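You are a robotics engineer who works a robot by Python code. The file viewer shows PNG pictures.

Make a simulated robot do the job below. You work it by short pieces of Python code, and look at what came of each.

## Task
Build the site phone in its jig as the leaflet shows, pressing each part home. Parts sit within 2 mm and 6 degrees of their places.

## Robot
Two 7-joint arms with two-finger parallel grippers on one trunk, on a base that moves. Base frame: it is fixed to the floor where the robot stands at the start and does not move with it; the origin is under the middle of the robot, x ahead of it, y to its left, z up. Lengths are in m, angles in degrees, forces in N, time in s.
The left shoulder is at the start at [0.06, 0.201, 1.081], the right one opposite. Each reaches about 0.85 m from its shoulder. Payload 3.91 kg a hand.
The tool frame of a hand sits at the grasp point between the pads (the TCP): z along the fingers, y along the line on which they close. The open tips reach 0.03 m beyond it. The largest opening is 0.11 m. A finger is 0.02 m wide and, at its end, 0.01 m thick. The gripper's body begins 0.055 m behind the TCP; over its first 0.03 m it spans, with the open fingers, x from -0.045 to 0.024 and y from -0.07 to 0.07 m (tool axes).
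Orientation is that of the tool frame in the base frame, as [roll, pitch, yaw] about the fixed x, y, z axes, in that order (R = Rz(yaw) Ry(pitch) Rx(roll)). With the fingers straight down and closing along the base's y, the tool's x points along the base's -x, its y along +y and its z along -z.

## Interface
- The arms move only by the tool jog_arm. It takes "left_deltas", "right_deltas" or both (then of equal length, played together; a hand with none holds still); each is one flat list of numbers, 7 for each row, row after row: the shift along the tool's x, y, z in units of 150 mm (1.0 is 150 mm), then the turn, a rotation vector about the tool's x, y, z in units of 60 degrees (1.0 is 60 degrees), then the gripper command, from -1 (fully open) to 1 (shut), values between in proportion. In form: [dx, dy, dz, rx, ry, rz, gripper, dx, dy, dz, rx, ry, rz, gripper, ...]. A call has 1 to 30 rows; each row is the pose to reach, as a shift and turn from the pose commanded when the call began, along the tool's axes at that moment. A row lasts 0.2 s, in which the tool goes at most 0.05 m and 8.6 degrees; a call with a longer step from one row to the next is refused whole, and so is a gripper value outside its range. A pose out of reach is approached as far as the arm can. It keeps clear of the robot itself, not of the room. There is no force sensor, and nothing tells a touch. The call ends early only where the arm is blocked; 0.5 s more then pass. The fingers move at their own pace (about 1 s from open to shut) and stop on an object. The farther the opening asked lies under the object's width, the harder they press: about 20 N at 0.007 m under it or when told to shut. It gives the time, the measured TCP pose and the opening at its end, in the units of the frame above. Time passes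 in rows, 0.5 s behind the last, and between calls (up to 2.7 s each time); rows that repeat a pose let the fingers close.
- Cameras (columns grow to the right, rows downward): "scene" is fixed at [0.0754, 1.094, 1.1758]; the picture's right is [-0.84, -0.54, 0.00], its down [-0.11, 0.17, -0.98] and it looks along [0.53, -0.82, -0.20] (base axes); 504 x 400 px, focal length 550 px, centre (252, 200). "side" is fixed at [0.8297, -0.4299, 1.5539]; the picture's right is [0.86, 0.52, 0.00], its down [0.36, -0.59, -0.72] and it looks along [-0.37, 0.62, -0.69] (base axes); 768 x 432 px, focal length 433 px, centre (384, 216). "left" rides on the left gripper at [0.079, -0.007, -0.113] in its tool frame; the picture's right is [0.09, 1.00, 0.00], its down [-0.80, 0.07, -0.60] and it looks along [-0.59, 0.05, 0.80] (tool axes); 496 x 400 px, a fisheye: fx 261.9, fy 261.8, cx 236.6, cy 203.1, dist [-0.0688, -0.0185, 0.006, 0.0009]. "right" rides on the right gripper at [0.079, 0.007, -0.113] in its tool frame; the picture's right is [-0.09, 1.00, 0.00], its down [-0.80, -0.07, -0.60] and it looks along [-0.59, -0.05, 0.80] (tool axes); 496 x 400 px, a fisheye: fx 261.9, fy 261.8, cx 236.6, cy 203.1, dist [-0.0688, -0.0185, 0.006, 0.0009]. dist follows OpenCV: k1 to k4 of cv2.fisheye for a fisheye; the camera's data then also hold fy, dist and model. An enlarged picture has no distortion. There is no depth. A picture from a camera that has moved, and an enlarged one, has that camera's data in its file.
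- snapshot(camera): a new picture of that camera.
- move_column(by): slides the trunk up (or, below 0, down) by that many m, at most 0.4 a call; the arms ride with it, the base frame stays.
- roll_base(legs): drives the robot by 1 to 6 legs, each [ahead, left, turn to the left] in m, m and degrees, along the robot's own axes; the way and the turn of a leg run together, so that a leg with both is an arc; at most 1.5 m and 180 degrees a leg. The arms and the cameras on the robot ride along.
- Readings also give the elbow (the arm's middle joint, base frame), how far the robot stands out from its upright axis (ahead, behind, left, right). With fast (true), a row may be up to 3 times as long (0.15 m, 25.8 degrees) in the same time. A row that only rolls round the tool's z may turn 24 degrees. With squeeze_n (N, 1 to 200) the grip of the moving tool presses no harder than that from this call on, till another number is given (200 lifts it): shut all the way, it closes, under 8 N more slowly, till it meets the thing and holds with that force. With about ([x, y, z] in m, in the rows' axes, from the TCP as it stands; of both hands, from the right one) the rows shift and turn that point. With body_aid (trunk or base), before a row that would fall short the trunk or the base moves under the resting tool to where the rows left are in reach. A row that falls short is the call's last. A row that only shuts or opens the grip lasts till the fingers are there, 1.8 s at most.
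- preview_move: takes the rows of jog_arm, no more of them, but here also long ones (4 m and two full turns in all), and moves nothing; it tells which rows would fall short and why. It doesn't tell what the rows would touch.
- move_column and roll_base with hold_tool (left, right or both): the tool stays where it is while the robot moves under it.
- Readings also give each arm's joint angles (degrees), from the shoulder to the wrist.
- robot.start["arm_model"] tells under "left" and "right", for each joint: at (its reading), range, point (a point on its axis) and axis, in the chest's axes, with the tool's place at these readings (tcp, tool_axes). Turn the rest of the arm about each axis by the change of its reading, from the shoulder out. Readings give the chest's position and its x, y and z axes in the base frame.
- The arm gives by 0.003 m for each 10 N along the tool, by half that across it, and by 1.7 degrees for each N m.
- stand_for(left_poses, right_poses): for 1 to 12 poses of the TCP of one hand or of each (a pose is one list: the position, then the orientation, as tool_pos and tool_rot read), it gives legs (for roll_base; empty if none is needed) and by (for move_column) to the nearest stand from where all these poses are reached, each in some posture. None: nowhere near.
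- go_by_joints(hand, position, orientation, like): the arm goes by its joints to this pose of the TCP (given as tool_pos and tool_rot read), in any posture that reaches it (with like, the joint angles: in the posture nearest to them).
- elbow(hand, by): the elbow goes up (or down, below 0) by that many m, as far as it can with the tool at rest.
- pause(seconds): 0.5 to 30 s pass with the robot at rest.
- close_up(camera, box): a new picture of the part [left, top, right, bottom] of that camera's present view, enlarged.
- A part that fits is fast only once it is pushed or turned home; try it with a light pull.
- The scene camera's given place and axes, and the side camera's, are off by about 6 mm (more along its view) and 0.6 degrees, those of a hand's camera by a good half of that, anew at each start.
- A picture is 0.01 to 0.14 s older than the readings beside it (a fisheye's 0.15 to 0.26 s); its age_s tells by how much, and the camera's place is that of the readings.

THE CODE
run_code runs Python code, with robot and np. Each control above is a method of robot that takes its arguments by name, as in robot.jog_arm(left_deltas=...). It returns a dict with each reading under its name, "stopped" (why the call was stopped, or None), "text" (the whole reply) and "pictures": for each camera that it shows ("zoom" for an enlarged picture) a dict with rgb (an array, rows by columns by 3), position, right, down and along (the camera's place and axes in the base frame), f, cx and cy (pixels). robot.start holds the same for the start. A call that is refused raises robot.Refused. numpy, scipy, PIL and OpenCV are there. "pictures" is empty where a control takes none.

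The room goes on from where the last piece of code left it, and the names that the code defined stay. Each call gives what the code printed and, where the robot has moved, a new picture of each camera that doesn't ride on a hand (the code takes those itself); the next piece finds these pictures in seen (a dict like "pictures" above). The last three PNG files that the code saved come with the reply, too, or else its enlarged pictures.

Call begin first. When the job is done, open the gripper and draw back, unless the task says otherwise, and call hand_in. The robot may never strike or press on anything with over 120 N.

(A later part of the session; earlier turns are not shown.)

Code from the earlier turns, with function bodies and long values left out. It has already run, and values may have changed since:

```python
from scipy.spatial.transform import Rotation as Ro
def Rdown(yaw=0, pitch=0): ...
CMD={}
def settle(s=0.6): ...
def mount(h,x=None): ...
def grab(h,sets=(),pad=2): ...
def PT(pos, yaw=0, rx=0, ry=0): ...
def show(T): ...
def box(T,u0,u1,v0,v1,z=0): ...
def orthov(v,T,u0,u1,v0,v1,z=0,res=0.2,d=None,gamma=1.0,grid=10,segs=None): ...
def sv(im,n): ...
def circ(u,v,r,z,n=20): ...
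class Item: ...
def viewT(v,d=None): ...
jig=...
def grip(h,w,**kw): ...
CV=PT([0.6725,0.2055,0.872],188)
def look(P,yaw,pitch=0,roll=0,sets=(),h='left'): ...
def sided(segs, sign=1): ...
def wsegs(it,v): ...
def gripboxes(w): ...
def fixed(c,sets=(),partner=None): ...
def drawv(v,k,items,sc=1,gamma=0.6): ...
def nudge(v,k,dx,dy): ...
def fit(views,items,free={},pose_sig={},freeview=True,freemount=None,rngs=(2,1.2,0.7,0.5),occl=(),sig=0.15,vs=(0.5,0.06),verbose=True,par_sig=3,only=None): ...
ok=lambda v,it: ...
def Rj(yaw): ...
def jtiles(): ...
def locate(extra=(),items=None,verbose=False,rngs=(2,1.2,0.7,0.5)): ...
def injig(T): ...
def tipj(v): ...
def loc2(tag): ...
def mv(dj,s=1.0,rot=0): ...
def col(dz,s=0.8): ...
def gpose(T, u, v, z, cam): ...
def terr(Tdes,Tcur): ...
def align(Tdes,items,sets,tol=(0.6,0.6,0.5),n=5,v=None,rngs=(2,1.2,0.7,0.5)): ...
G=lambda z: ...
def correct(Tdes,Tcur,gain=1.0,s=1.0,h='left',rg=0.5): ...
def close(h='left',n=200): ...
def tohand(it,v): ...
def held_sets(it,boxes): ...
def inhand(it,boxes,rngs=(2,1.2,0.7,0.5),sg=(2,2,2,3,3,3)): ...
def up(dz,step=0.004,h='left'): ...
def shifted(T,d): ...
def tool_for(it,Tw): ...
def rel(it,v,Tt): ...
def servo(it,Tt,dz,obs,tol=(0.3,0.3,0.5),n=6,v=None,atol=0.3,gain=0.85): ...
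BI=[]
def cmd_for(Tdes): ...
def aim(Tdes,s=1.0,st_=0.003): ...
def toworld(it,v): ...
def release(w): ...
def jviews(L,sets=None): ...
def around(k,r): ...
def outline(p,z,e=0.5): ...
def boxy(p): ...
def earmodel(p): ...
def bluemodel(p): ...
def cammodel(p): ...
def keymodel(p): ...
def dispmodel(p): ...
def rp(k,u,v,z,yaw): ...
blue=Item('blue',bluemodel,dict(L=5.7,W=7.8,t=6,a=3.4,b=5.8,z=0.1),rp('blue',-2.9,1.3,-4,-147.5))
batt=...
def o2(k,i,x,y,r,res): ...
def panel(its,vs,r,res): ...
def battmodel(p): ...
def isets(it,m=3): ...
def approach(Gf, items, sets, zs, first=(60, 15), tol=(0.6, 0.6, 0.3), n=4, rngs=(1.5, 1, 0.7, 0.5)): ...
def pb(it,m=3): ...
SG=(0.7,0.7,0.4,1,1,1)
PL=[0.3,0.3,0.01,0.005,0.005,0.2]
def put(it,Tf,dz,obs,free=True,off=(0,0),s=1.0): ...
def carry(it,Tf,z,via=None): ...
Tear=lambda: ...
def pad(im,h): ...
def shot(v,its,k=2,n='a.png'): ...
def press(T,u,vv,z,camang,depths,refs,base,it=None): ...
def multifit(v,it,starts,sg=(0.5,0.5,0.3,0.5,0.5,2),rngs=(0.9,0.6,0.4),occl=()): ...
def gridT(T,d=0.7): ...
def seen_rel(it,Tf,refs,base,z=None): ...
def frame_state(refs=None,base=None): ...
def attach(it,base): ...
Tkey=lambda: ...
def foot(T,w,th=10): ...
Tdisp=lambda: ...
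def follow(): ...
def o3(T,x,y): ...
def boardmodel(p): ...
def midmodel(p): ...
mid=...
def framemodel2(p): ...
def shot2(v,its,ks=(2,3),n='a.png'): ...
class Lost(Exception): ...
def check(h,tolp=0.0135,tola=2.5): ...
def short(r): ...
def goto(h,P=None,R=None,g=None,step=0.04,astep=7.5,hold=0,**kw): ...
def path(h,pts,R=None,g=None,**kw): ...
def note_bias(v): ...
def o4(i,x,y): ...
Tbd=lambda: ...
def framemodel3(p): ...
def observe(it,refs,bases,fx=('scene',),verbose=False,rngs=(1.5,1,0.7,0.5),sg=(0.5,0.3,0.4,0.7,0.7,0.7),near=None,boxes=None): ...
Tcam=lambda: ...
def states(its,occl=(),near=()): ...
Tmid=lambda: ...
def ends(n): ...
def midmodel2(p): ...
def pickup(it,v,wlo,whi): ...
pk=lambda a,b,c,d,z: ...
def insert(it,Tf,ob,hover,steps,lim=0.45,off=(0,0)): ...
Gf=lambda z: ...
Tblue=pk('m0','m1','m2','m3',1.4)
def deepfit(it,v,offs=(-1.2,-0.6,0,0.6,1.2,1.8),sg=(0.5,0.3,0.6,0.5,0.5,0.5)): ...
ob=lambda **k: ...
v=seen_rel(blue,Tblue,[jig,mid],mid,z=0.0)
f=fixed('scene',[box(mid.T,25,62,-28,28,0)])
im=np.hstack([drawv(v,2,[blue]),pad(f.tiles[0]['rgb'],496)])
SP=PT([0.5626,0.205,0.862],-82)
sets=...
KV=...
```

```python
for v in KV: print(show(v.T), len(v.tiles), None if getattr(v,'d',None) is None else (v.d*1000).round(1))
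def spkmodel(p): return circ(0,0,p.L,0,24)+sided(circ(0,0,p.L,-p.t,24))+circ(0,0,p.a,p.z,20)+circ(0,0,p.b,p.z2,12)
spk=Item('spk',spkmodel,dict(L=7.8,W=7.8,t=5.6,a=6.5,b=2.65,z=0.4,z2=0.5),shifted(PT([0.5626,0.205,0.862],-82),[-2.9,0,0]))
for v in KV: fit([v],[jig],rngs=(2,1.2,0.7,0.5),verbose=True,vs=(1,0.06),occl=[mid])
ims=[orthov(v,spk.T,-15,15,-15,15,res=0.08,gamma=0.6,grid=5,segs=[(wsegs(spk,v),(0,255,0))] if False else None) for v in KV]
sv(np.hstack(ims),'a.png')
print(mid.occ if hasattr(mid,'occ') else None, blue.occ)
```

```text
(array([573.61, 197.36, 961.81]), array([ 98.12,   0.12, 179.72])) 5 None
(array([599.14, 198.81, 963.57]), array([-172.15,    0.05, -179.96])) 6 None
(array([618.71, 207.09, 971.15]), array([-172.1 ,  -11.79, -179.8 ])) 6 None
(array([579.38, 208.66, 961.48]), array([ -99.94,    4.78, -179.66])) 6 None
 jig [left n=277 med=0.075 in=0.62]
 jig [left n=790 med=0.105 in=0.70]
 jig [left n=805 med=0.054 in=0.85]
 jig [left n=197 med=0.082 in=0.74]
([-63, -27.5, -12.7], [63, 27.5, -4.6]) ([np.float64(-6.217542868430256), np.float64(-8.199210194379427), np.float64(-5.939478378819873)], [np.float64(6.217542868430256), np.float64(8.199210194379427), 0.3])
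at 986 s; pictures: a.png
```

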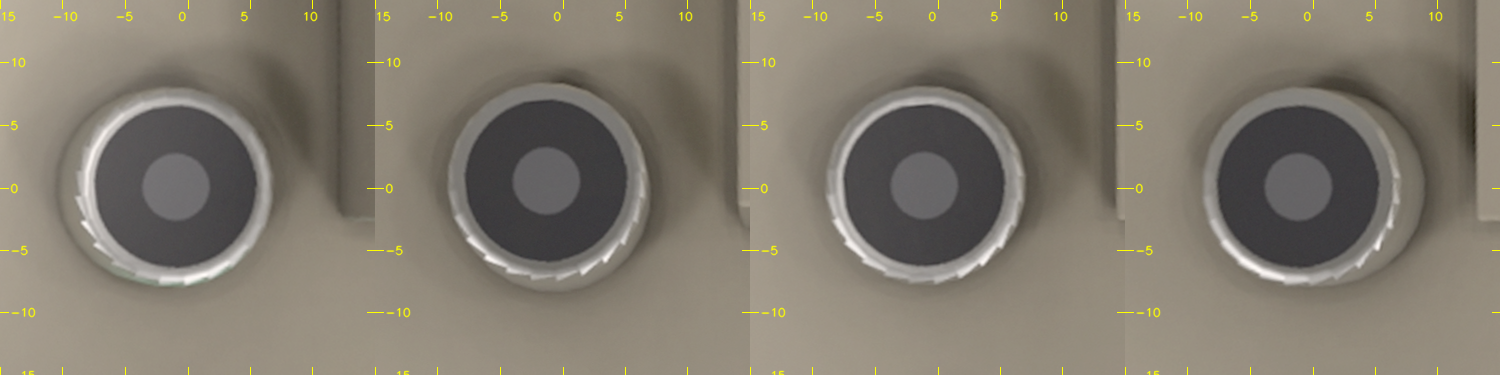

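```python
spk.T=shifted(spk.T,[-1,0,0])
def spkmodel(p): return circ(0,0,p.L,0,24)+sided(circ(0,0,p.L,-p.t,24))+circ(0,0,p.a,p.z,20)+circ(0,0,p.b,p.z,12)
spk=Item('spk',spkmodel,dict(L=7.8,W=7.8,t=5.6,a=6.5,b=2.65,z=0.4),spk.T)
fit(KV,[jig,spk],free={'spk':['L','t','a','b','z']},pose_sig={'spk':[2,2,2,0.5,0.5,0.01]},rngs=(1,0.7,0.5,0.3),occl=[mid],vs=(1,0.06))
print([(v.d[:3]*1000).round(1) for v in KV])
sv(np.hstack([orthov(v,spk.T,-15,15,-15,15,res=0.08,gamma=0.6,grid=5,segs=[(wsegs(spk,v),(0,255,0))]) for v in KV]),'a.png')
sv(np.hstack([orthov(v,spk.T,-35,35,-40,40,z=-5.6,res=0.18,gamma=0.8,grid=10) for v in KV]),'b.png')
```

```text
jig [left n=2066 med=0.077 in=0.76]
 spk [left n=245 med=0.044 in=0.98] T=[562.29 209.03 861.85] [-82.    -0.03   0.03] sd=[0.05 0.05 0.24 0.45 0.47 0.01] {'L': 7.9, 't': 5.01, 'a': 6.45, 'b': 2.65, 'z': 0.64}
[array([1.6, 1.1, 0.7]), array([ 0.3,  1.2, -0.6]), array([0.1, 1.1, 0.4]), array([0.1, 0.8, 0.8])]
at 986 s; pictures: a.png, b.png
```

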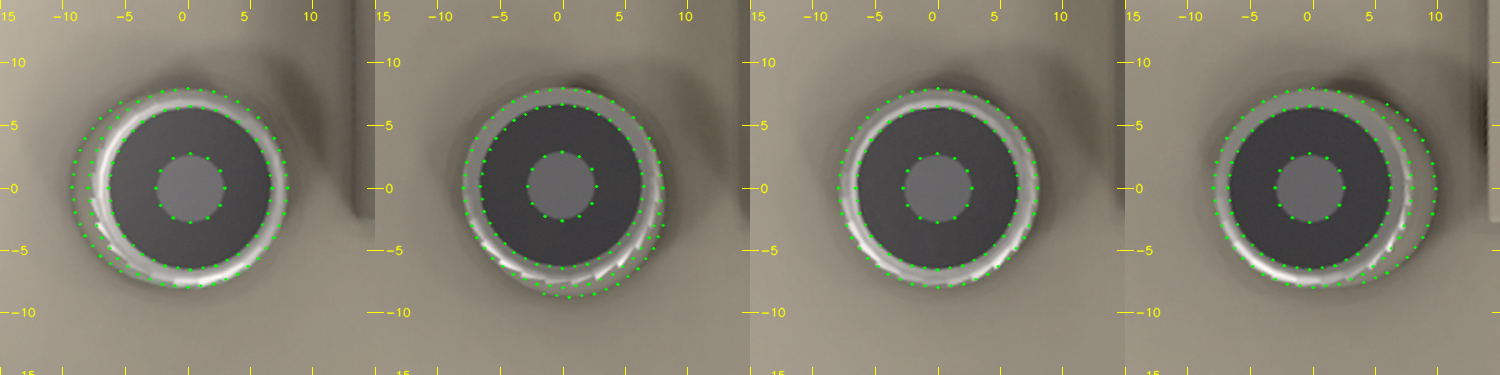

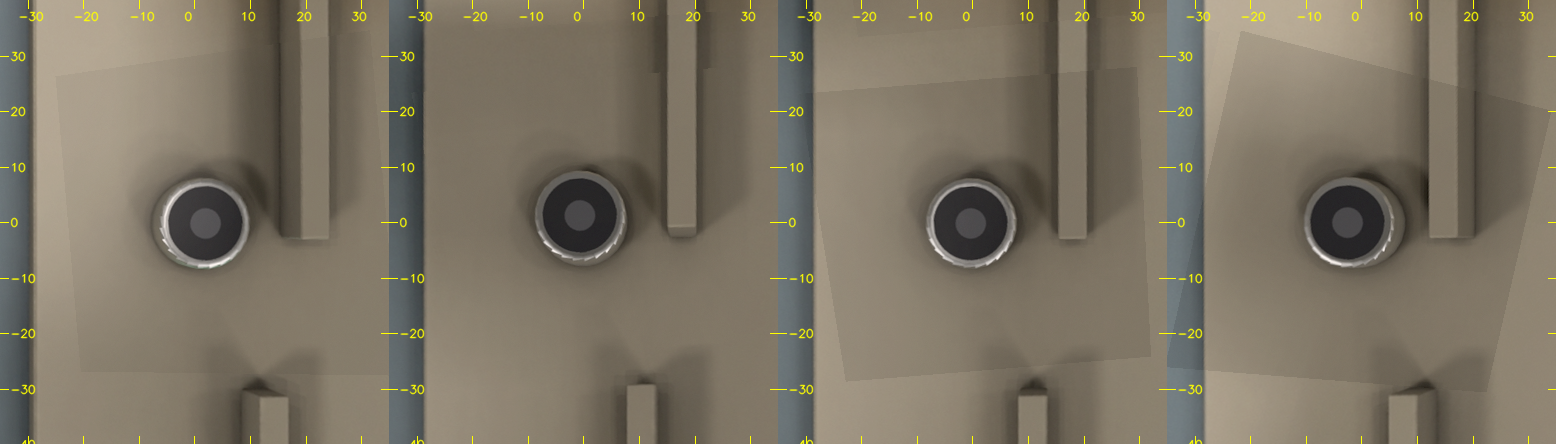

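```python
print(show(jig.T),show(mid.T),SG,PL)
spk.par['W']=spk.par['L'];spk.par['t']=5.4
spk.occ=([-7,-7,-5.6],[7,7,0.3])
goto('left',[0.575,0.205,0.965],Rdown(0),step=0.025,astep=7)
goto('left',[0.565,0.208,0.965],Rdown(-82),step=0.025,astep=7)
print(grip('left',0.024))
Gf=lambda z:gpose(spk.T,0,0,z,180)
v=approach(Gf,[spk,jig],[isets(spk,6)]+jtiles(),[12,7],first=(50,22))
sv(np.hstack([drawv(v,0,[spk]),v.full['rgb']]),'a.png')
```

```text
(array([525.03, 373.79, 870.14]), array([-81.9 ,  -0.01,  -0.03])) (array([525.16, 373.12, 888.16]), array([-81.86,  -0.04,   0.02])) (0.7, 0.7, 0.4, 1, 1, 1) [0.3, 0.3, 0.01, 0.005, 0.005, 0.2]
0.0237
 spk [left n=65 med=0.028 in=1.00]
 jig [left n=313 med=0.070 in=0.75]
  to go [ -0.69  -0.49 -16.77] [-0.17  0.12  0.04] d [0.7 0.6 0.7] bias [-0.4 -0.8  1.8]
  to go [ 0.42  0.88 -5.4 ] [-0.35 -0.34 -0.  ] d [0.5 0.9 0.4] bias [ 0.4 -0.2  2.2]
  to go [-0.27 -0.17 -0.45] [-0.07  0.12  0.01] d [0.4 0.6 0.3] bias [-0.1 -0.8  2.4]
  to go [-0.04  0.41 -0.05] [-0.06  0.12  0.01] d [0.4 0.4 0.4] bias [ 0.4 -0.6  2.2]
Traceback (most recent call last):
  File "code123", line 9, in <module>
    sv(np.hstack([drawv(v,0,[spk]),v.full['rgb']]),'a.png')
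       ~~~~~~~~~^^^^^^^^^^^^^^^^^^^^^^^^^^^^^^^^^^
ValueError: all the input array dimensions except for the concatenation axis must match exactly, but along dimension 0, the array at index 0 has size 496 and the array at index 1 has size 400
at 1002 s; pictures: scene, side, 3364_zoom.png, 3369_zoom.png, 3370_zoom.png
```

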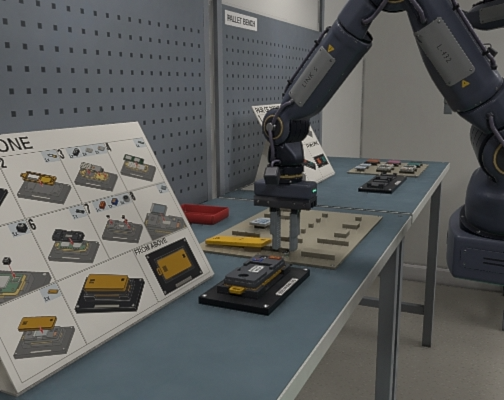

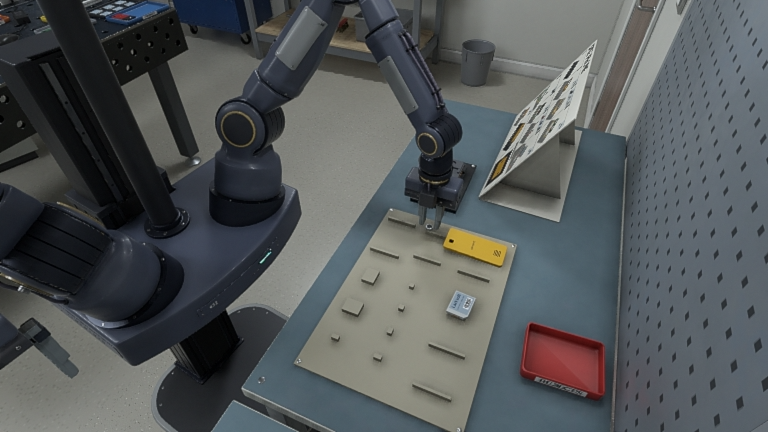

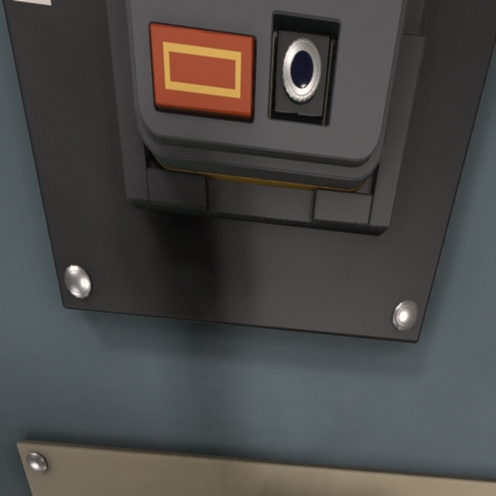

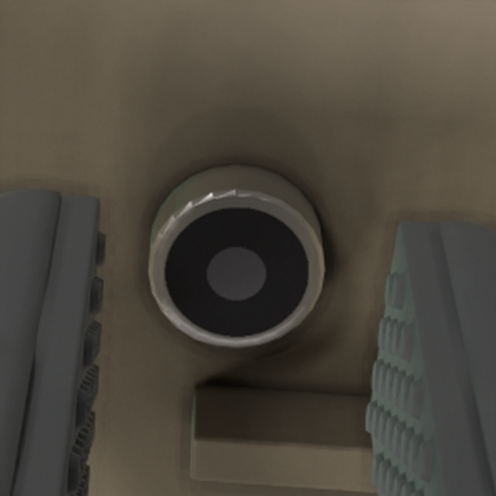

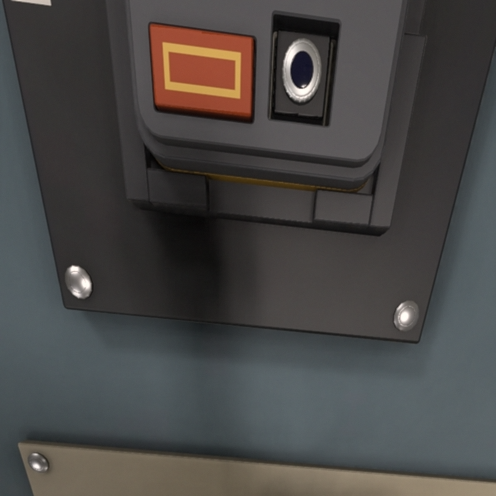

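```python
bi=list(BI)
for z in (2.5,-2.8):
    aim(Gf(z));v=grab('left',[isets(spk,6)]+jtiles());fit([v],[spk,jig],rngs=(1.5,1,0.7,0.5),verbose=False,vs=(0.6,0.06));note_bias(v)
    e,a=terr(Gf(-2.8),viewT(v));print(e.round(2),a.round(2),(v.d[:3]*1000).round(1))
sv(drawv(v,0,[spk]),'a.png')
```

```text
[-0.2   0.2  -5.07] [-0.09  0.1   0.02] [ 1.1  1.  -0.3]
[ 0.41 -0.29  0.42] [-0.03  0.09  0.03] [-0.1  1.   1. ]
at 1006 s; pictures: scene, side, a.png
```

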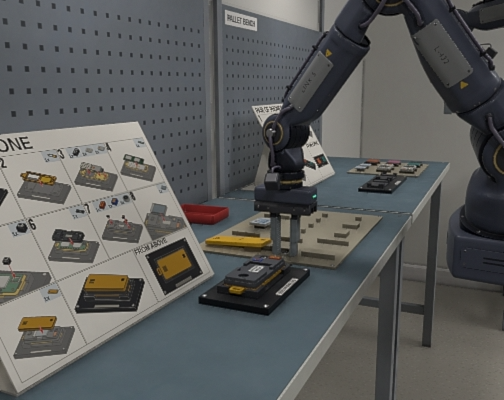

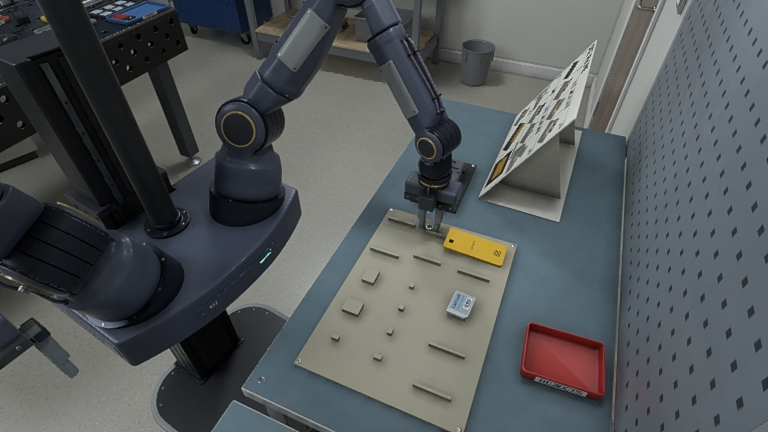

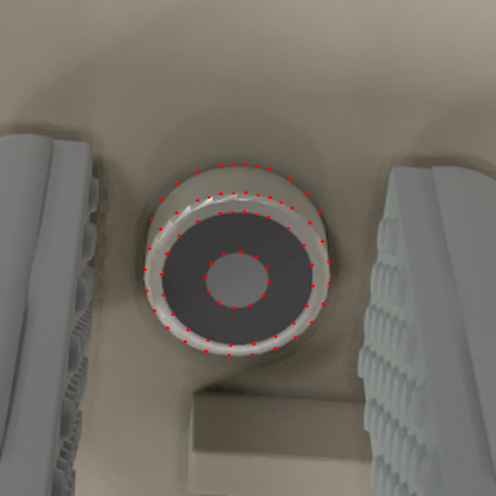

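```python
SPKW=spk.T
v=pickup(spk,v,0.012,0.0175)
sv(drawv(v,0,[spk]),'a.png')
```

```text
(array([-0.4 ,  0.29, 26.83]), array([179.97,   0.09, 179.97]))
width 0.0144
 spk [left n=61 med=0.029 in=1.00] T=[ 0.11 -0.07 26.97] [179.97   0.22 179.93] sd=[0.2  0.07 0.36 0.87 0.77 0.99]
   tip in part [ 0.1   0.07 -3.08] w 0.0144
 spk [left n=61 med=0.025 in=1.00] T=[ 0.1  -0.07 27.  ] [179.97   0.4  179.94] sd=[0.2  0.07 0.36 0.87 0.77 0.99]
   tip in part [ 0.08  0.07 -3.06] w 0.0144
at 1009 s; pictures: scene, side, a.png
```

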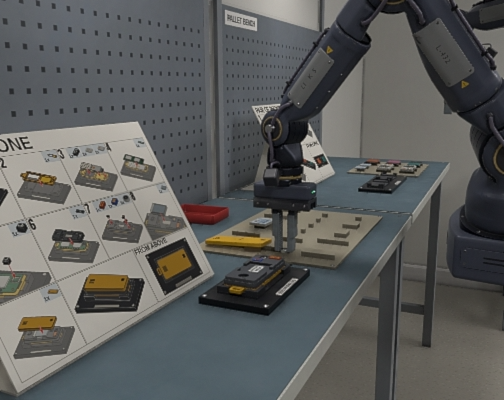

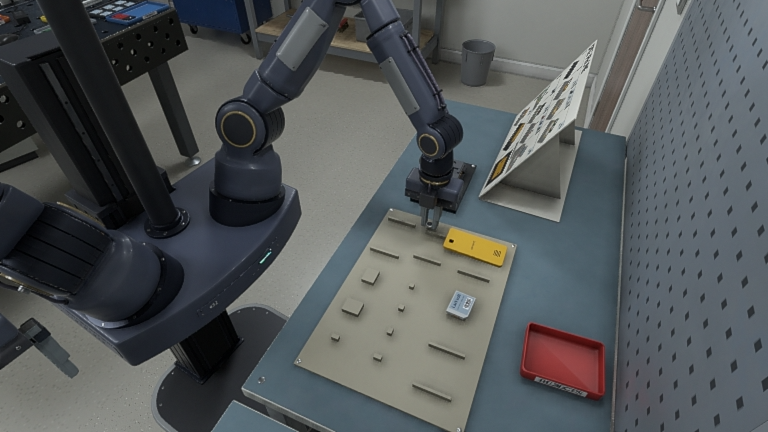

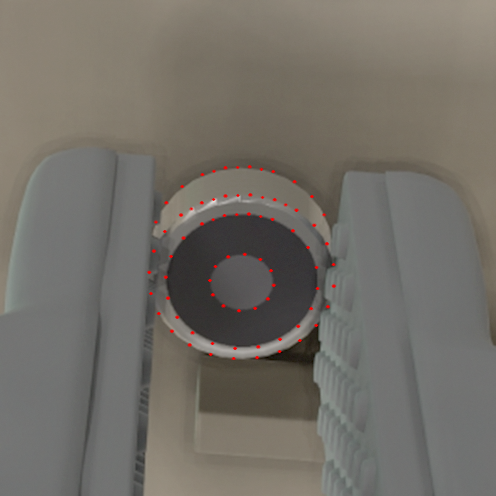

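```python
Tspk=lambda:shifted(mid.T,[mid.par['su'],0,1.0])
carry(spk,Tspk,14,via=[0.545,0.29,0.965])
near=[box(mid.T,-66,-20,-29,29,0)]
ob=lambda:observe(spk,[jig,mid],[mid],fx=('side','scene'),near=near,sg=(0.5,0.3,0.4,0.5,0.5,0.01))
for k in range(2):
    v=ob();print(rel(spk,v,Tspk()),show(spk.T),show(injig(mid.T)))
deepfit(spk,v,sg=(0.5,0.3,0.6,0.5,0.5,0.01));print(rel(spk,v,Tspk()),show(spk.T))
shot(v,[spk,mid],k=3)
```

```text
(array([ 0.9065,  0.2736, 15.6228]), array([ 0.2016, -0.2518, -0.0334])) (array([ 0.05, -0.08, 27.09]), array([179.97,   0.46, 179.96])) (array([ 0.38,  0.04, 18.01]), array([-0.05, -0.02,  0.06]))
(array([ 0.9176,  0.2603, 15.6047]), array([ 0.2215, -0.3177, -0.0164])) (array([ 0.04, -0.08, 27.1 ]), array([179.97,   0.52, 179.98])) (array([ 0.37,  0.04, 18.01]), array([-0.07, -0.02,  0.06]))
    -1.2 68.4 [ 0.37 -0.09 26.51] [179.97   0.44 179.95]
    -0.6 90.5 [ 0.05 -0.08 27.09] [179.97   0.54 179.99]
    0 91.0 [ 0.04 -0.08 27.11] [179.97   0.57 179.99]
    0.6 90.7 [ 0.03 -0.08 27.12] [179.98   0.6  180.  ]
    1.2 59.7 [-0.62 -0.   28.38] [179.97   0.6  179.97]
    1.8 60.5 [-0.65  0.   28.43] [179.97   0.62 179.96]
(array([ 0.918 ,  0.2602, 15.5984]), array([ 0.2327, -0.3706, -0.0166])) (array([ 0.04, -0.08, 27.11]), array([179.97,   0.57, 179.99]))
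at 1015 s; pictures: scene, side, a.png
```

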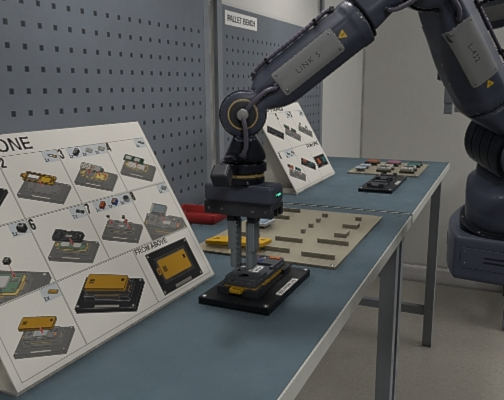

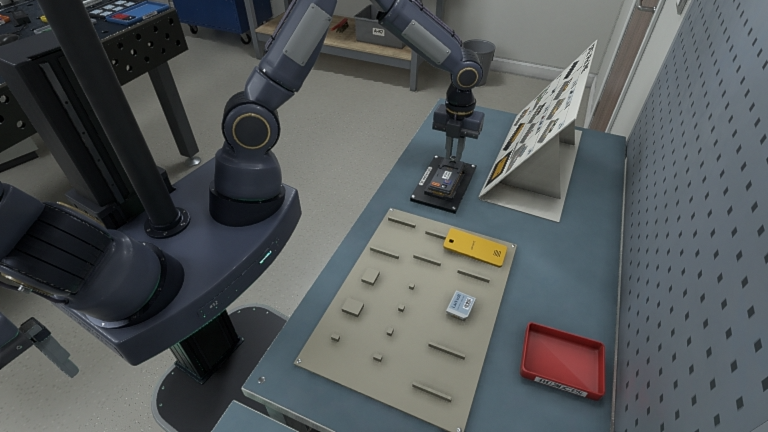

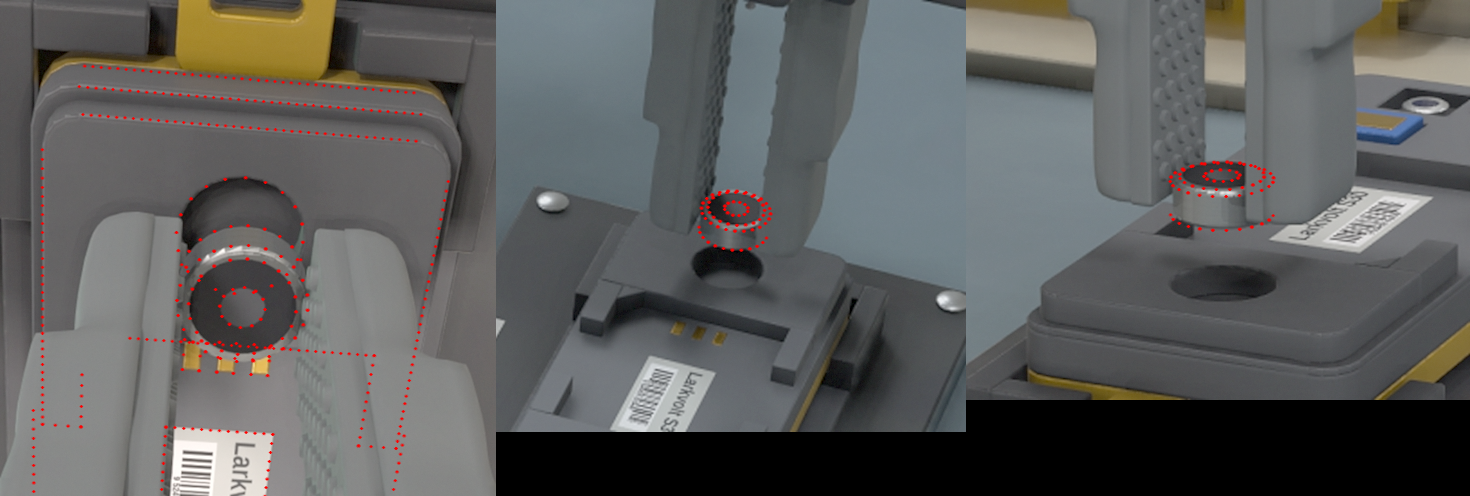

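```python
note_bias(v)
v=insert(spk,Tspk,ob,(11,8,6),(3.4,2.0),lim=0.2)
shot(v,[spk,mid],k=3)
```

```text
aim 11.0 part [ 0.78 -1.07 10.32] [ 0.03 -0.   -0.01] | hand [ 0.04 -0.08 27.12] [ 179.98    0.62 -179.99] bias [-0.53 -1.39  1.04]
  aim 8.0 part [-0.18 -0.61  8.02] [0.   0.01 0.  ] | hand [ 0.05 -0.08 27.09] [179.98   0.61 180.  ] bias [-0.62 -0.85  1.38]
  aim 6.0 part [-0.47  0.32  6.2 ] [0.03 0.02 0.01] | hand [ 0.03 -0.07 27.14] [179.97   0.62 179.98] bias [-0.02 -0.42  1.63]
  aim 7.5 part [-0.04  0.34  7.54] [-0.02 -0.04 -0.07] | hand [ 0.03 -0.08 27.14] [179.97   0.66 179.96] bias [ 0.16 -0.7   1.48]
  aim 6.0 part [0.14 0.47 6.34] [-0.04 -0.11 -0.04] | hand [ 0.03 -0.08 27.14] [179.97   0.68 179.98] bias [ 0.41 -0.8   1.79]
  aim 7.5 part [-0.61  0.05  7.53] [-0.03 -0.02 -0.04] | hand [ 0.03 -0.08 27.15] [179.97   0.65 179.96] bias [-0.08 -0.21  1.54]
  aim 6.0 part [-0.28  0.28  5.4 ] [-0.04 -0.06 -0.01] | hand [ 0.03 -0.08 27.14] [179.97   0.68 179.95] bias [ 0.12 -0.42  0.87]
  aim 3.4 part [-0.12  0.29  2.53] [-0.06 -0.13  0.03] | hand [ 0.01 -0.07 27.16] [179.97   0.74 179.95] bias [ 0.29 -0.38  0.6 ]
  aim 2.0 part [-0.41  0.02  2.31] [-0.15 -0.12 -0.05] | hand [ 0.2  -0.09 26.89] [179.97   0.65 179.87] bias [-0.1  -0.59  1.48]
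at 1029 s; pictures: scene, side, a.png
```

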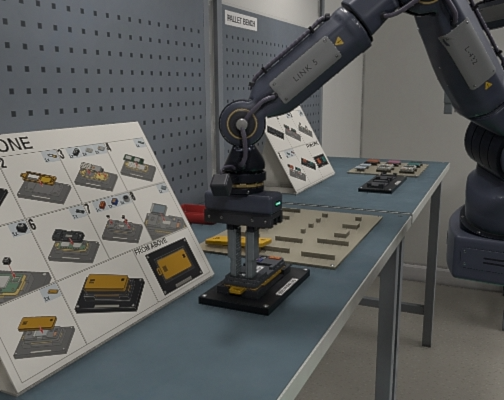

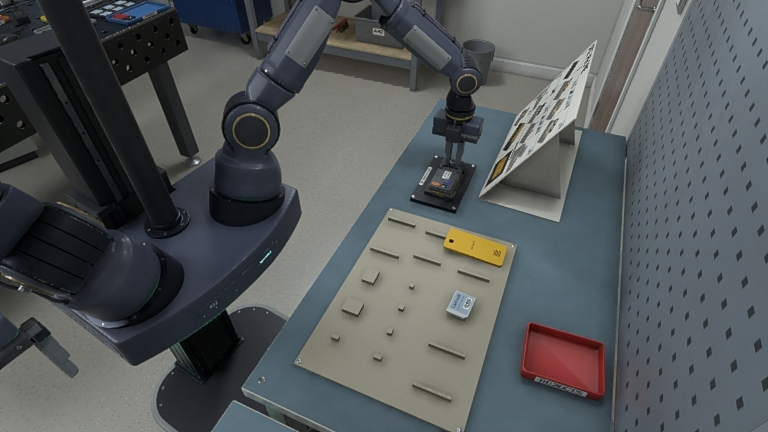

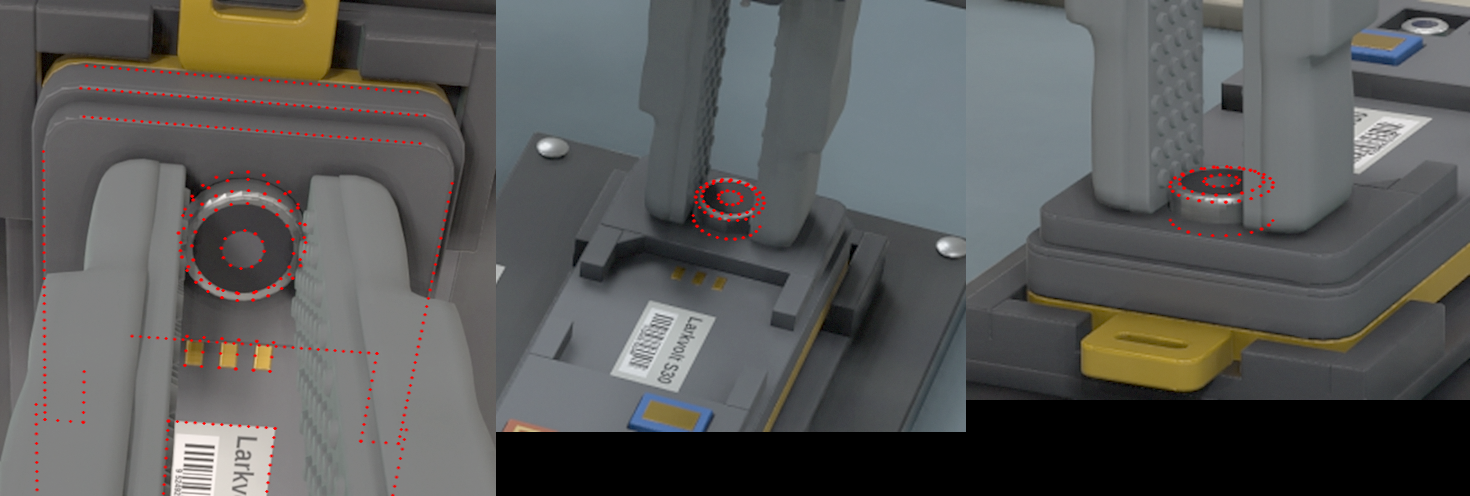

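```python
toworld(spk,v);release(0.022);up(10)
v=seen_rel(spk,Tspk,[jig,mid],mid,z=0.5)
fs_=[fixed(c,[box(Tspk(),-18,18,-18,18,0)],partner=v) for c in ('side','scene')];v.others=fs_
shot(v,[spk,mid],k=2)
```

```text
spk at [-0.42  0.04  0.57] [-0.   -0.01 -0.  ] score 51/57
at 1032 s; pictures: scene, side, a.png
```

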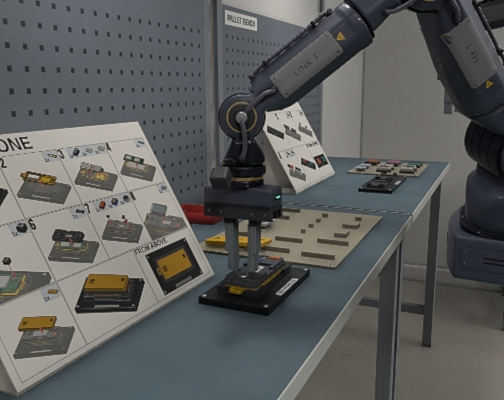

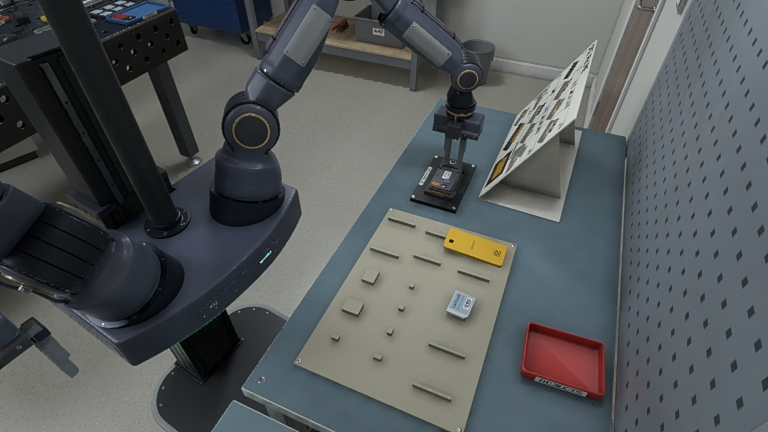

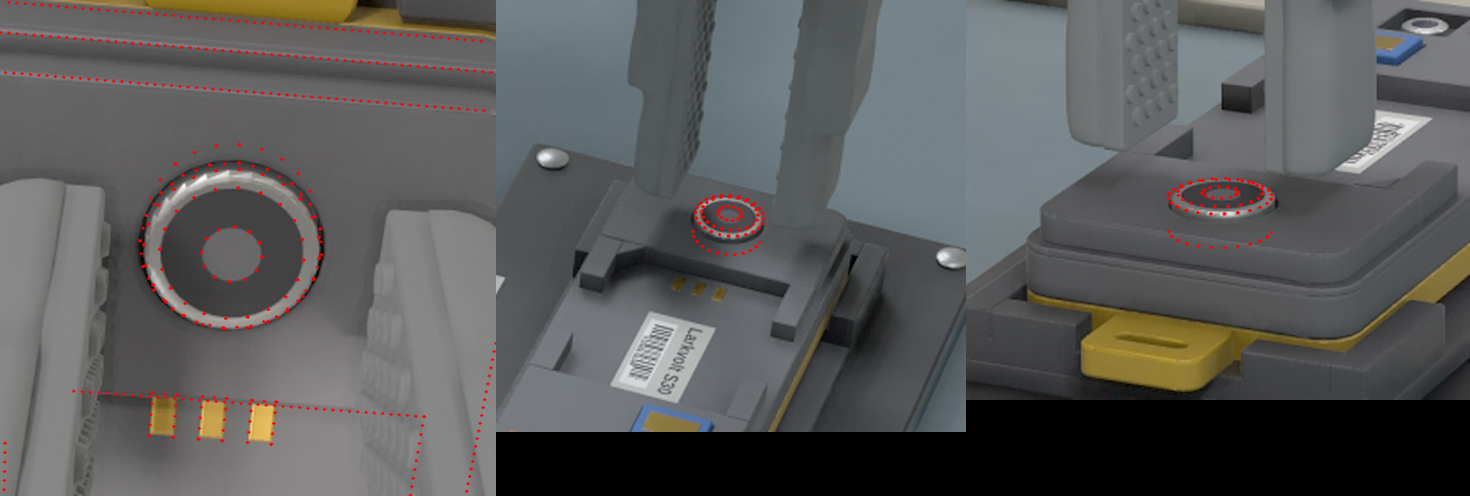

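```python
grip('left',0)
v=press(mid.T,mid.par['su'],0,1.5,180,[-3,2,4,6.5,-7],[jig,mid],mid)
grip('left',0.03)
v=seen_rel(spk,Tspk,[jig,mid],mid,z=0)
fs_=[fixed(c,[box(Tspk(),-18,18,-18,18,0)],partner=v) for c in ('side','scene')];v.others=fs_
fit([v]+fs_,[spk],pose_sig={'spk':[0.5,0.5,1,1,1,0.01]},freeview=False,rngs=(0.8,0.5,0.4),occl=[mid]);print(rel(spk,v,Tspk()))
shot(v,[spk,mid],k=2)
```

```text
press aim 4.5 tip [-47.45   0.27   4.03] force ~-2 N
  press aim -0.5 tip [-47.04   0.27   1.6 ] force ~7 N
  press aim -2.5 tip [-47.03   0.34   1.47] force ~13 N
  press aim -5.0 tip [-47.02   0.5    1.4 ] force ~21 N
  press aim 8.5 tip [-47.41  -0.24   7.63] force ~-3 N
  spk at [-0.11  0.07  0.15] [ 0.   -0.06 -0.  ] score 50/57
 spk [left n=58 med=0.032 in=0.97] [side n=57 med=0.166 in=0.61] [scene n=61 med=0.172 in=0.59] T=[518.36 420.17 889.21] [-81.99  -0.35  -0.05] sd=[0.05 0.06 0.06 0.57 0.6  0.01]
(array([-0.0372,  0.0362,  0.0786]), array([-0.0737, -0.319 , -0.0001]))
at 1044 s; pictures: scene, side, a.png
```

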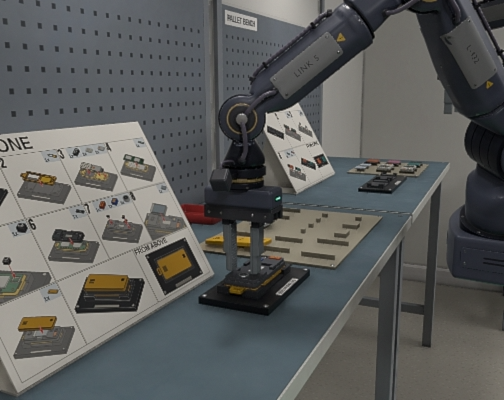

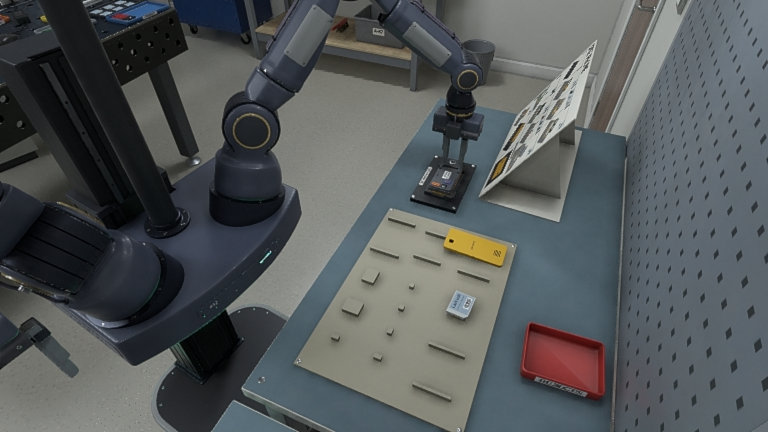

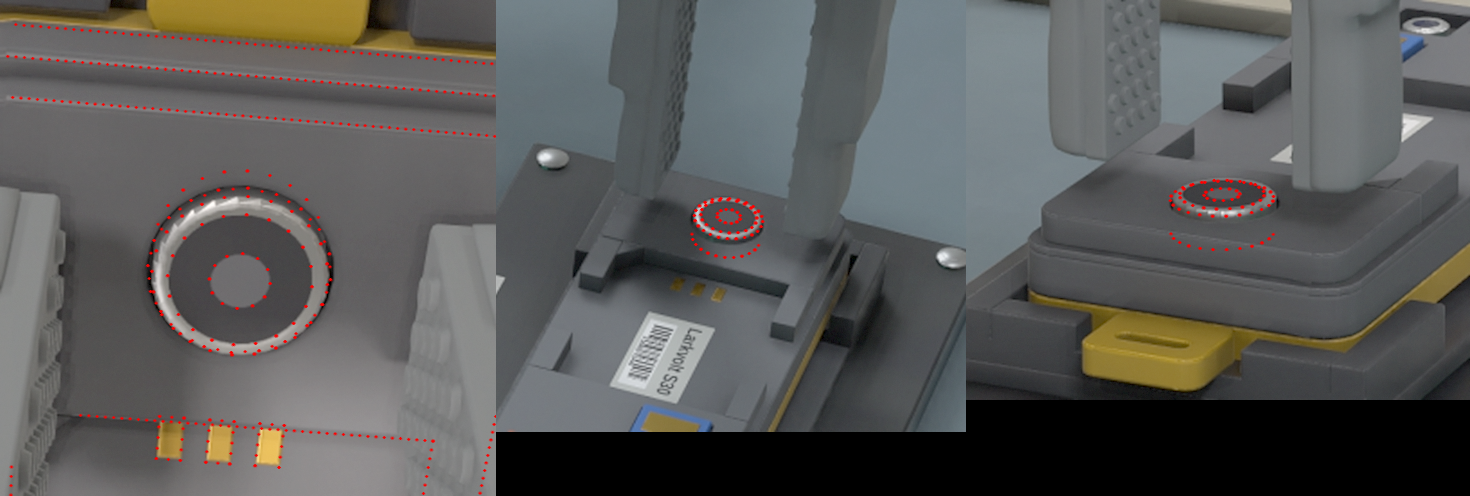

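```python
p=CMD['left'][0];goto('left',[p[0],p[1],0.975],step=0.015)
goto('left',[0.56,0.24,0.975],Rdown(5),step=0.025,astep=7)
print(grip('left',0.052))
bsets=lambda:[isets(batt,12),box(batt.T,-60,60,-60,60,-10)]
BV=[look([0.69,0.06,0.965],20,0,sets=bsets())]
BV.append(look([0.71,0.047,0.96],93.7,0,sets=bsets()))
T0=batt.T
fit(BV,[batt],pose_sig={'batt':[3,3,2,2,2,3]},rngs=(2.5,1.5,1,0.7,0.5),vs=(0.6,0.06))
print(show(T0),show(batt.T),[(v.d[:3]*1000).round(1) for v in BV])
sv(np.hstack([drawv(v,k,[batt]) for v in BV for k in (0,1)]),'a.png')
```

```text
0.0517
 batt [left n=567 med=0.020 in=0.97] T=[710.54  46.56 873.36] [93.67 -0.01 -0.07] sd=[0.43 0.43 0.46 0.24 0.23 0.09]
(array([710.37,  46.69, 872.23]), array([93.67,  0.05, -0.05])) (array([710.54,  46.56, 873.36]), array([93.67, -0.01, -0.07])) [array([ 0.9, -0.1,  0.4]), array([-0.9,  0.1, -0.5])]
at 1055 s; pictures: scene, side, a.png
```

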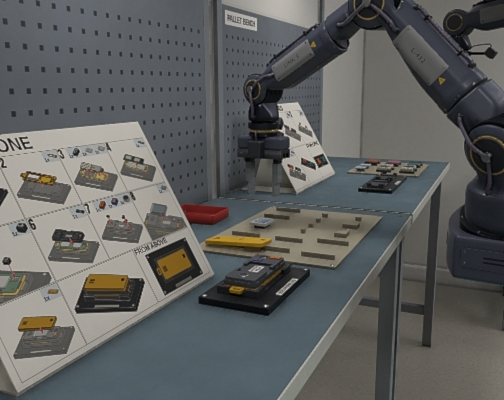

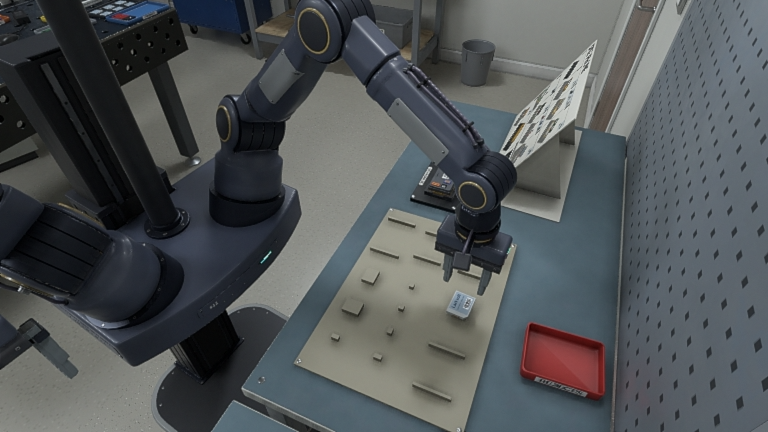

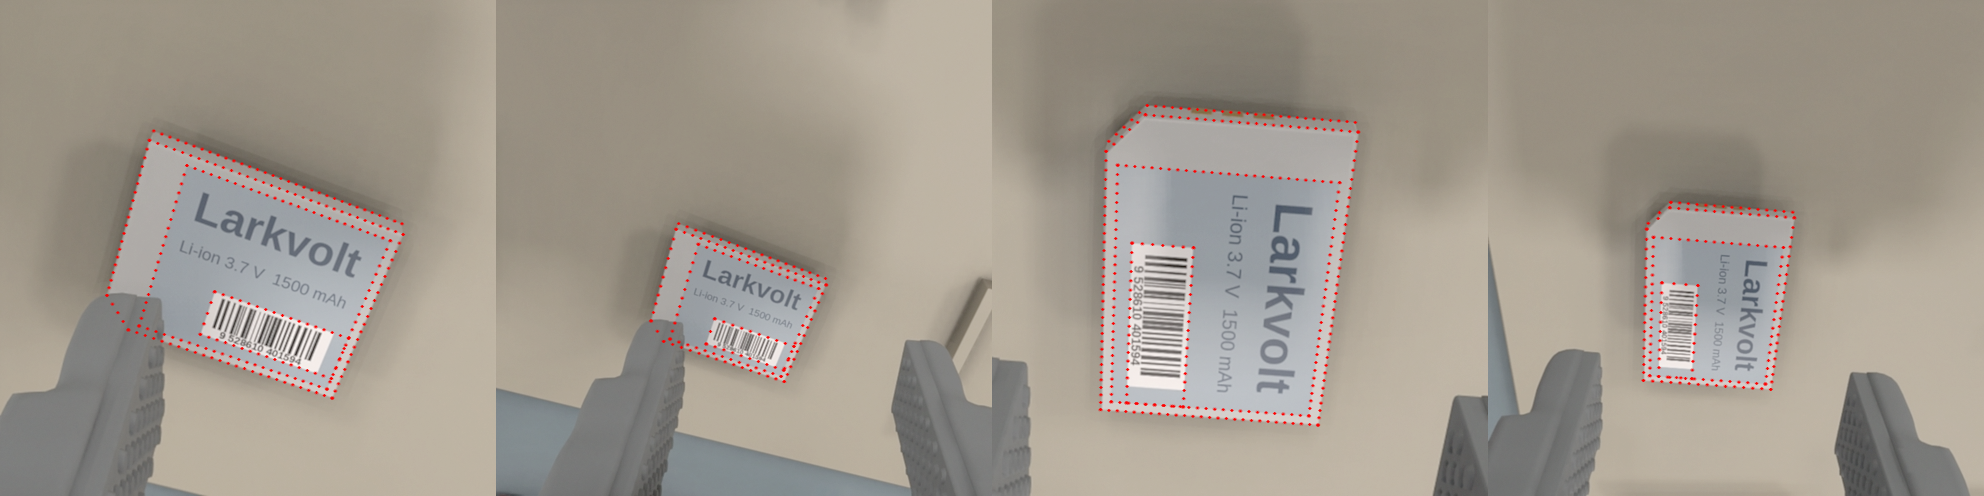

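```python
Gf=lambda z:gpose(batt.T,0.1,0,z,180)
v=approach(Gf,[batt],[isets(batt,6)],[8,3,-3.7],first=(40,18),tol=(0.45,0.6,0.45))
sv(drawv(v,0,[batt]),'a.png')
```

```text
batt [left n=292 med=0.028 in=0.91]
  to go [  1.3    2.04 -26.11] [-0.11  0.07  0.33] d [ 0.4 -0.1 -0.1] bias [-2.  -1.4  4.4]
  to go [  0.47  -0.72 -11.35] [ 0.34 -0.11 -0.11] d [-0.7 -0.2  1. ] bias [-1.2 -1.9  4.1]
  to go [ 0.27  0.37 -6.88] [ 0.28 -0.15 -0.14] d [-0.4  1.1  1.1] bias [-1.9 -1.9  4.4]
  to go [ 0.18 -0.66  0.49] [ 0.28 -0.14 -0.13] d [ 0.3 -0.2  0.9] bias [-1.  -1.9  3.8]
  to go [-0.79 -0.1   0.47] [-0.08  0.05 -0.15] d [0.4 0.5 1.1] bias [-1.5 -1.   3.7]
  to go [-0.28 -0.36  0.15] [-0.08  0.05 -0.15] d [0.9 0.3 0.7] bias [-1.2 -1.3  3.9]
at 1068 s; pictures: scene, side, a.png
```

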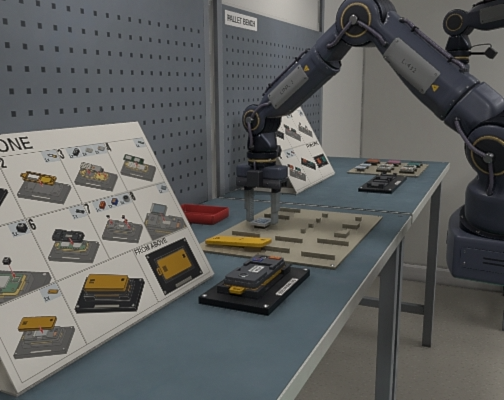

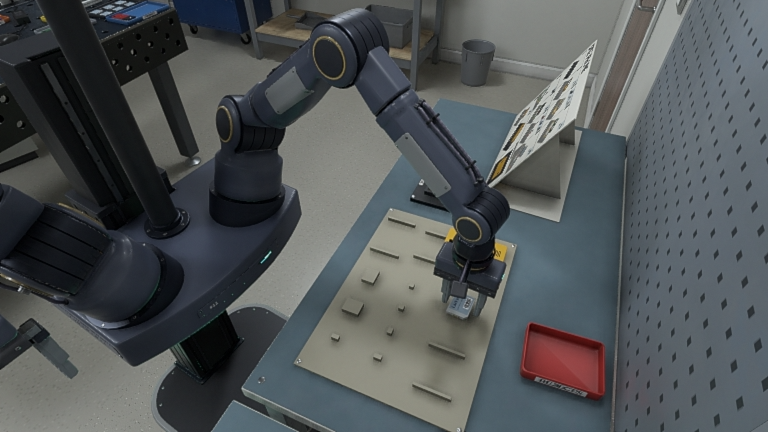

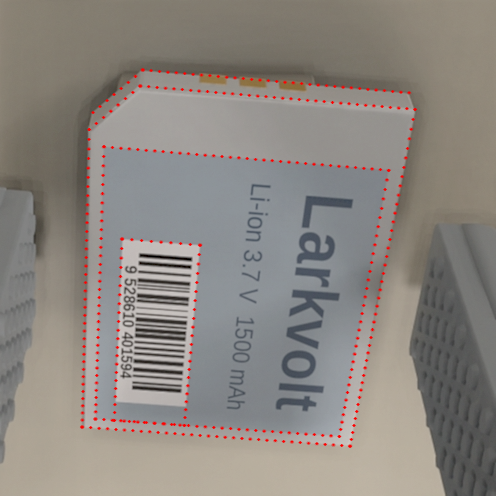

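```python
BATW=batt.T
v=pickup(batt,v,0.035,0.0415)
sv(drawv(v,0,[batt]),'a.png')
```

```text
(array([ 0.38,  0.36, 26.2 ]), array([-179.85,    0.05,  179.92]))
width 0.039
 batt [left n=275 med=0.029 in=0.97] T=[ 0.22 -0.21 26.29] [-179.89   -0.05  179.81] sd=[0.1  0.03 0.2  0.36 0.22 0.12]
   tip in part [ 0.22  0.22 -3.76] w 0.039
 batt [left n=274 med=0.027 in=0.97] T=[ 0.2  -0.21 26.39] [-179.88   -0.05  179.82] sd=[0.1  0.03 0.2  0.36 0.22 0.12]
   tip in part [ 0.2   0.23 -3.66] w 0.039
at 1071 s; pictures: scene, side, a.png
```

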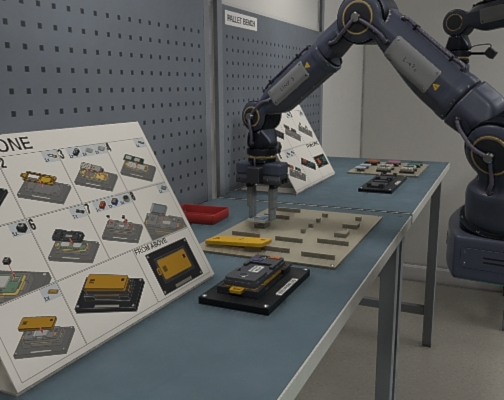

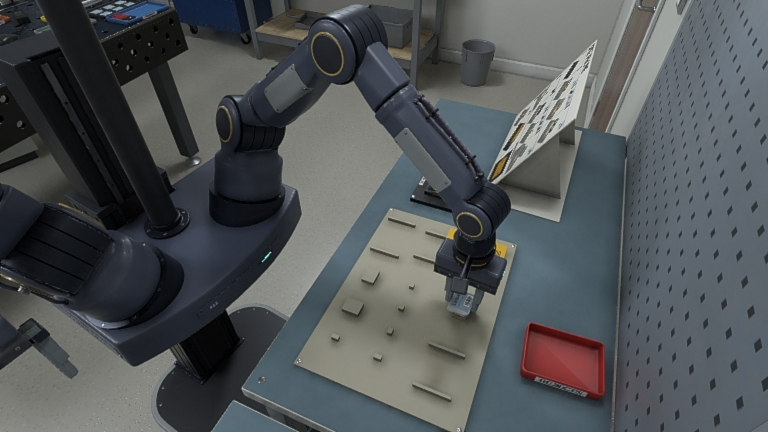

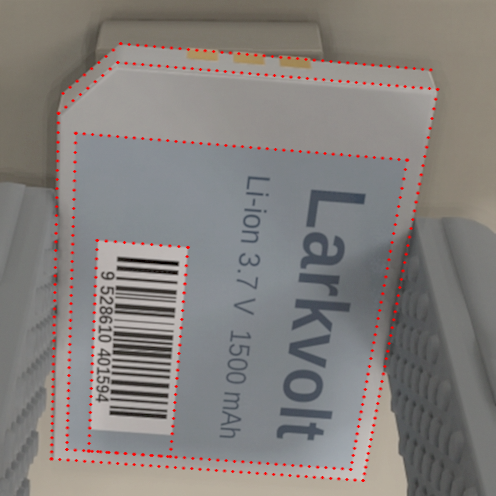

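```python
Tbat=lambda:shifted(mid.T,[(mid.par['b0']+mid.par['b1'])/2,0,1.1])
p=CMD['left'][0];goto('left',[p[0],p[1],0.965],step=0.015)
goto('left',[0.60,0.14,0.965],Rdown(8),step=0.02,astep=6)
carry(batt,Tbat,16,via=[0.55,0.24,0.965])
near=[box(mid.T,-66,-20,-29,29,0)]
ob=lambda:observe(batt,[jig,mid],[mid],fx=('side','scene'),near=near)
mid.occ=([-63, -27.5, -12.7], [63, 27.5, -4.6])
for k in range(2):
    v=ob();print(rel(batt,v,Tbat()),show(batt.T),show(injig(mid.T)))
deepfit(batt,v,offs=(-0.6,0,0.6,1.2));print(rel(batt,v,Tbat()),show(batt.T))
shot(v,[batt,mid],k=2);sv(drawv(v,3,[batt,mid]),'b.png')
```

```text
(array([ 0.8056,  0.0506, 17.3806]), array([ 0.2812, -0.4896,  0.4287])) (array([ 0.14, -0.18, 26.37]), array([179.98,   0.25, 179.9 ])) (array([ 0.19, -0.18, 18.02]), array([-0.15, -0.02,  0.06]))
(array([ 0.8136,  0.0538, 17.3733]), array([ 0.2971, -0.4944,  0.4318])) (array([ 0.14, -0.18, 26.38]), array([179.98,   0.26, 179.91])) (array([ 0.19, -0.18, 18.02]), array([-0.15, -0.02,  0.06]))
    -0.6 323.9 [ 0.16 -0.17 26.34] [179.98   0.24 179.91]
    0 324.6 [ 0.13 -0.18 26.39] [179.98   0.27 179.94]
    0.6 356.8 [-0.11 -0.31 26.85] [179.85   0.49 179.99]
    1.2 358.8 [-0.37 -0.32 27.03] [179.96   0.12 179.98]
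(array([ 1.3229, -0.0788, 16.7281]), array([ 0.3627, -0.358 ,  0.4538])) (array([-0.37, -0.32, 27.03]), array([179.96,   0.12, 179.98]))
at 1083 s; pictures: scene, side, a.png, b.png
```

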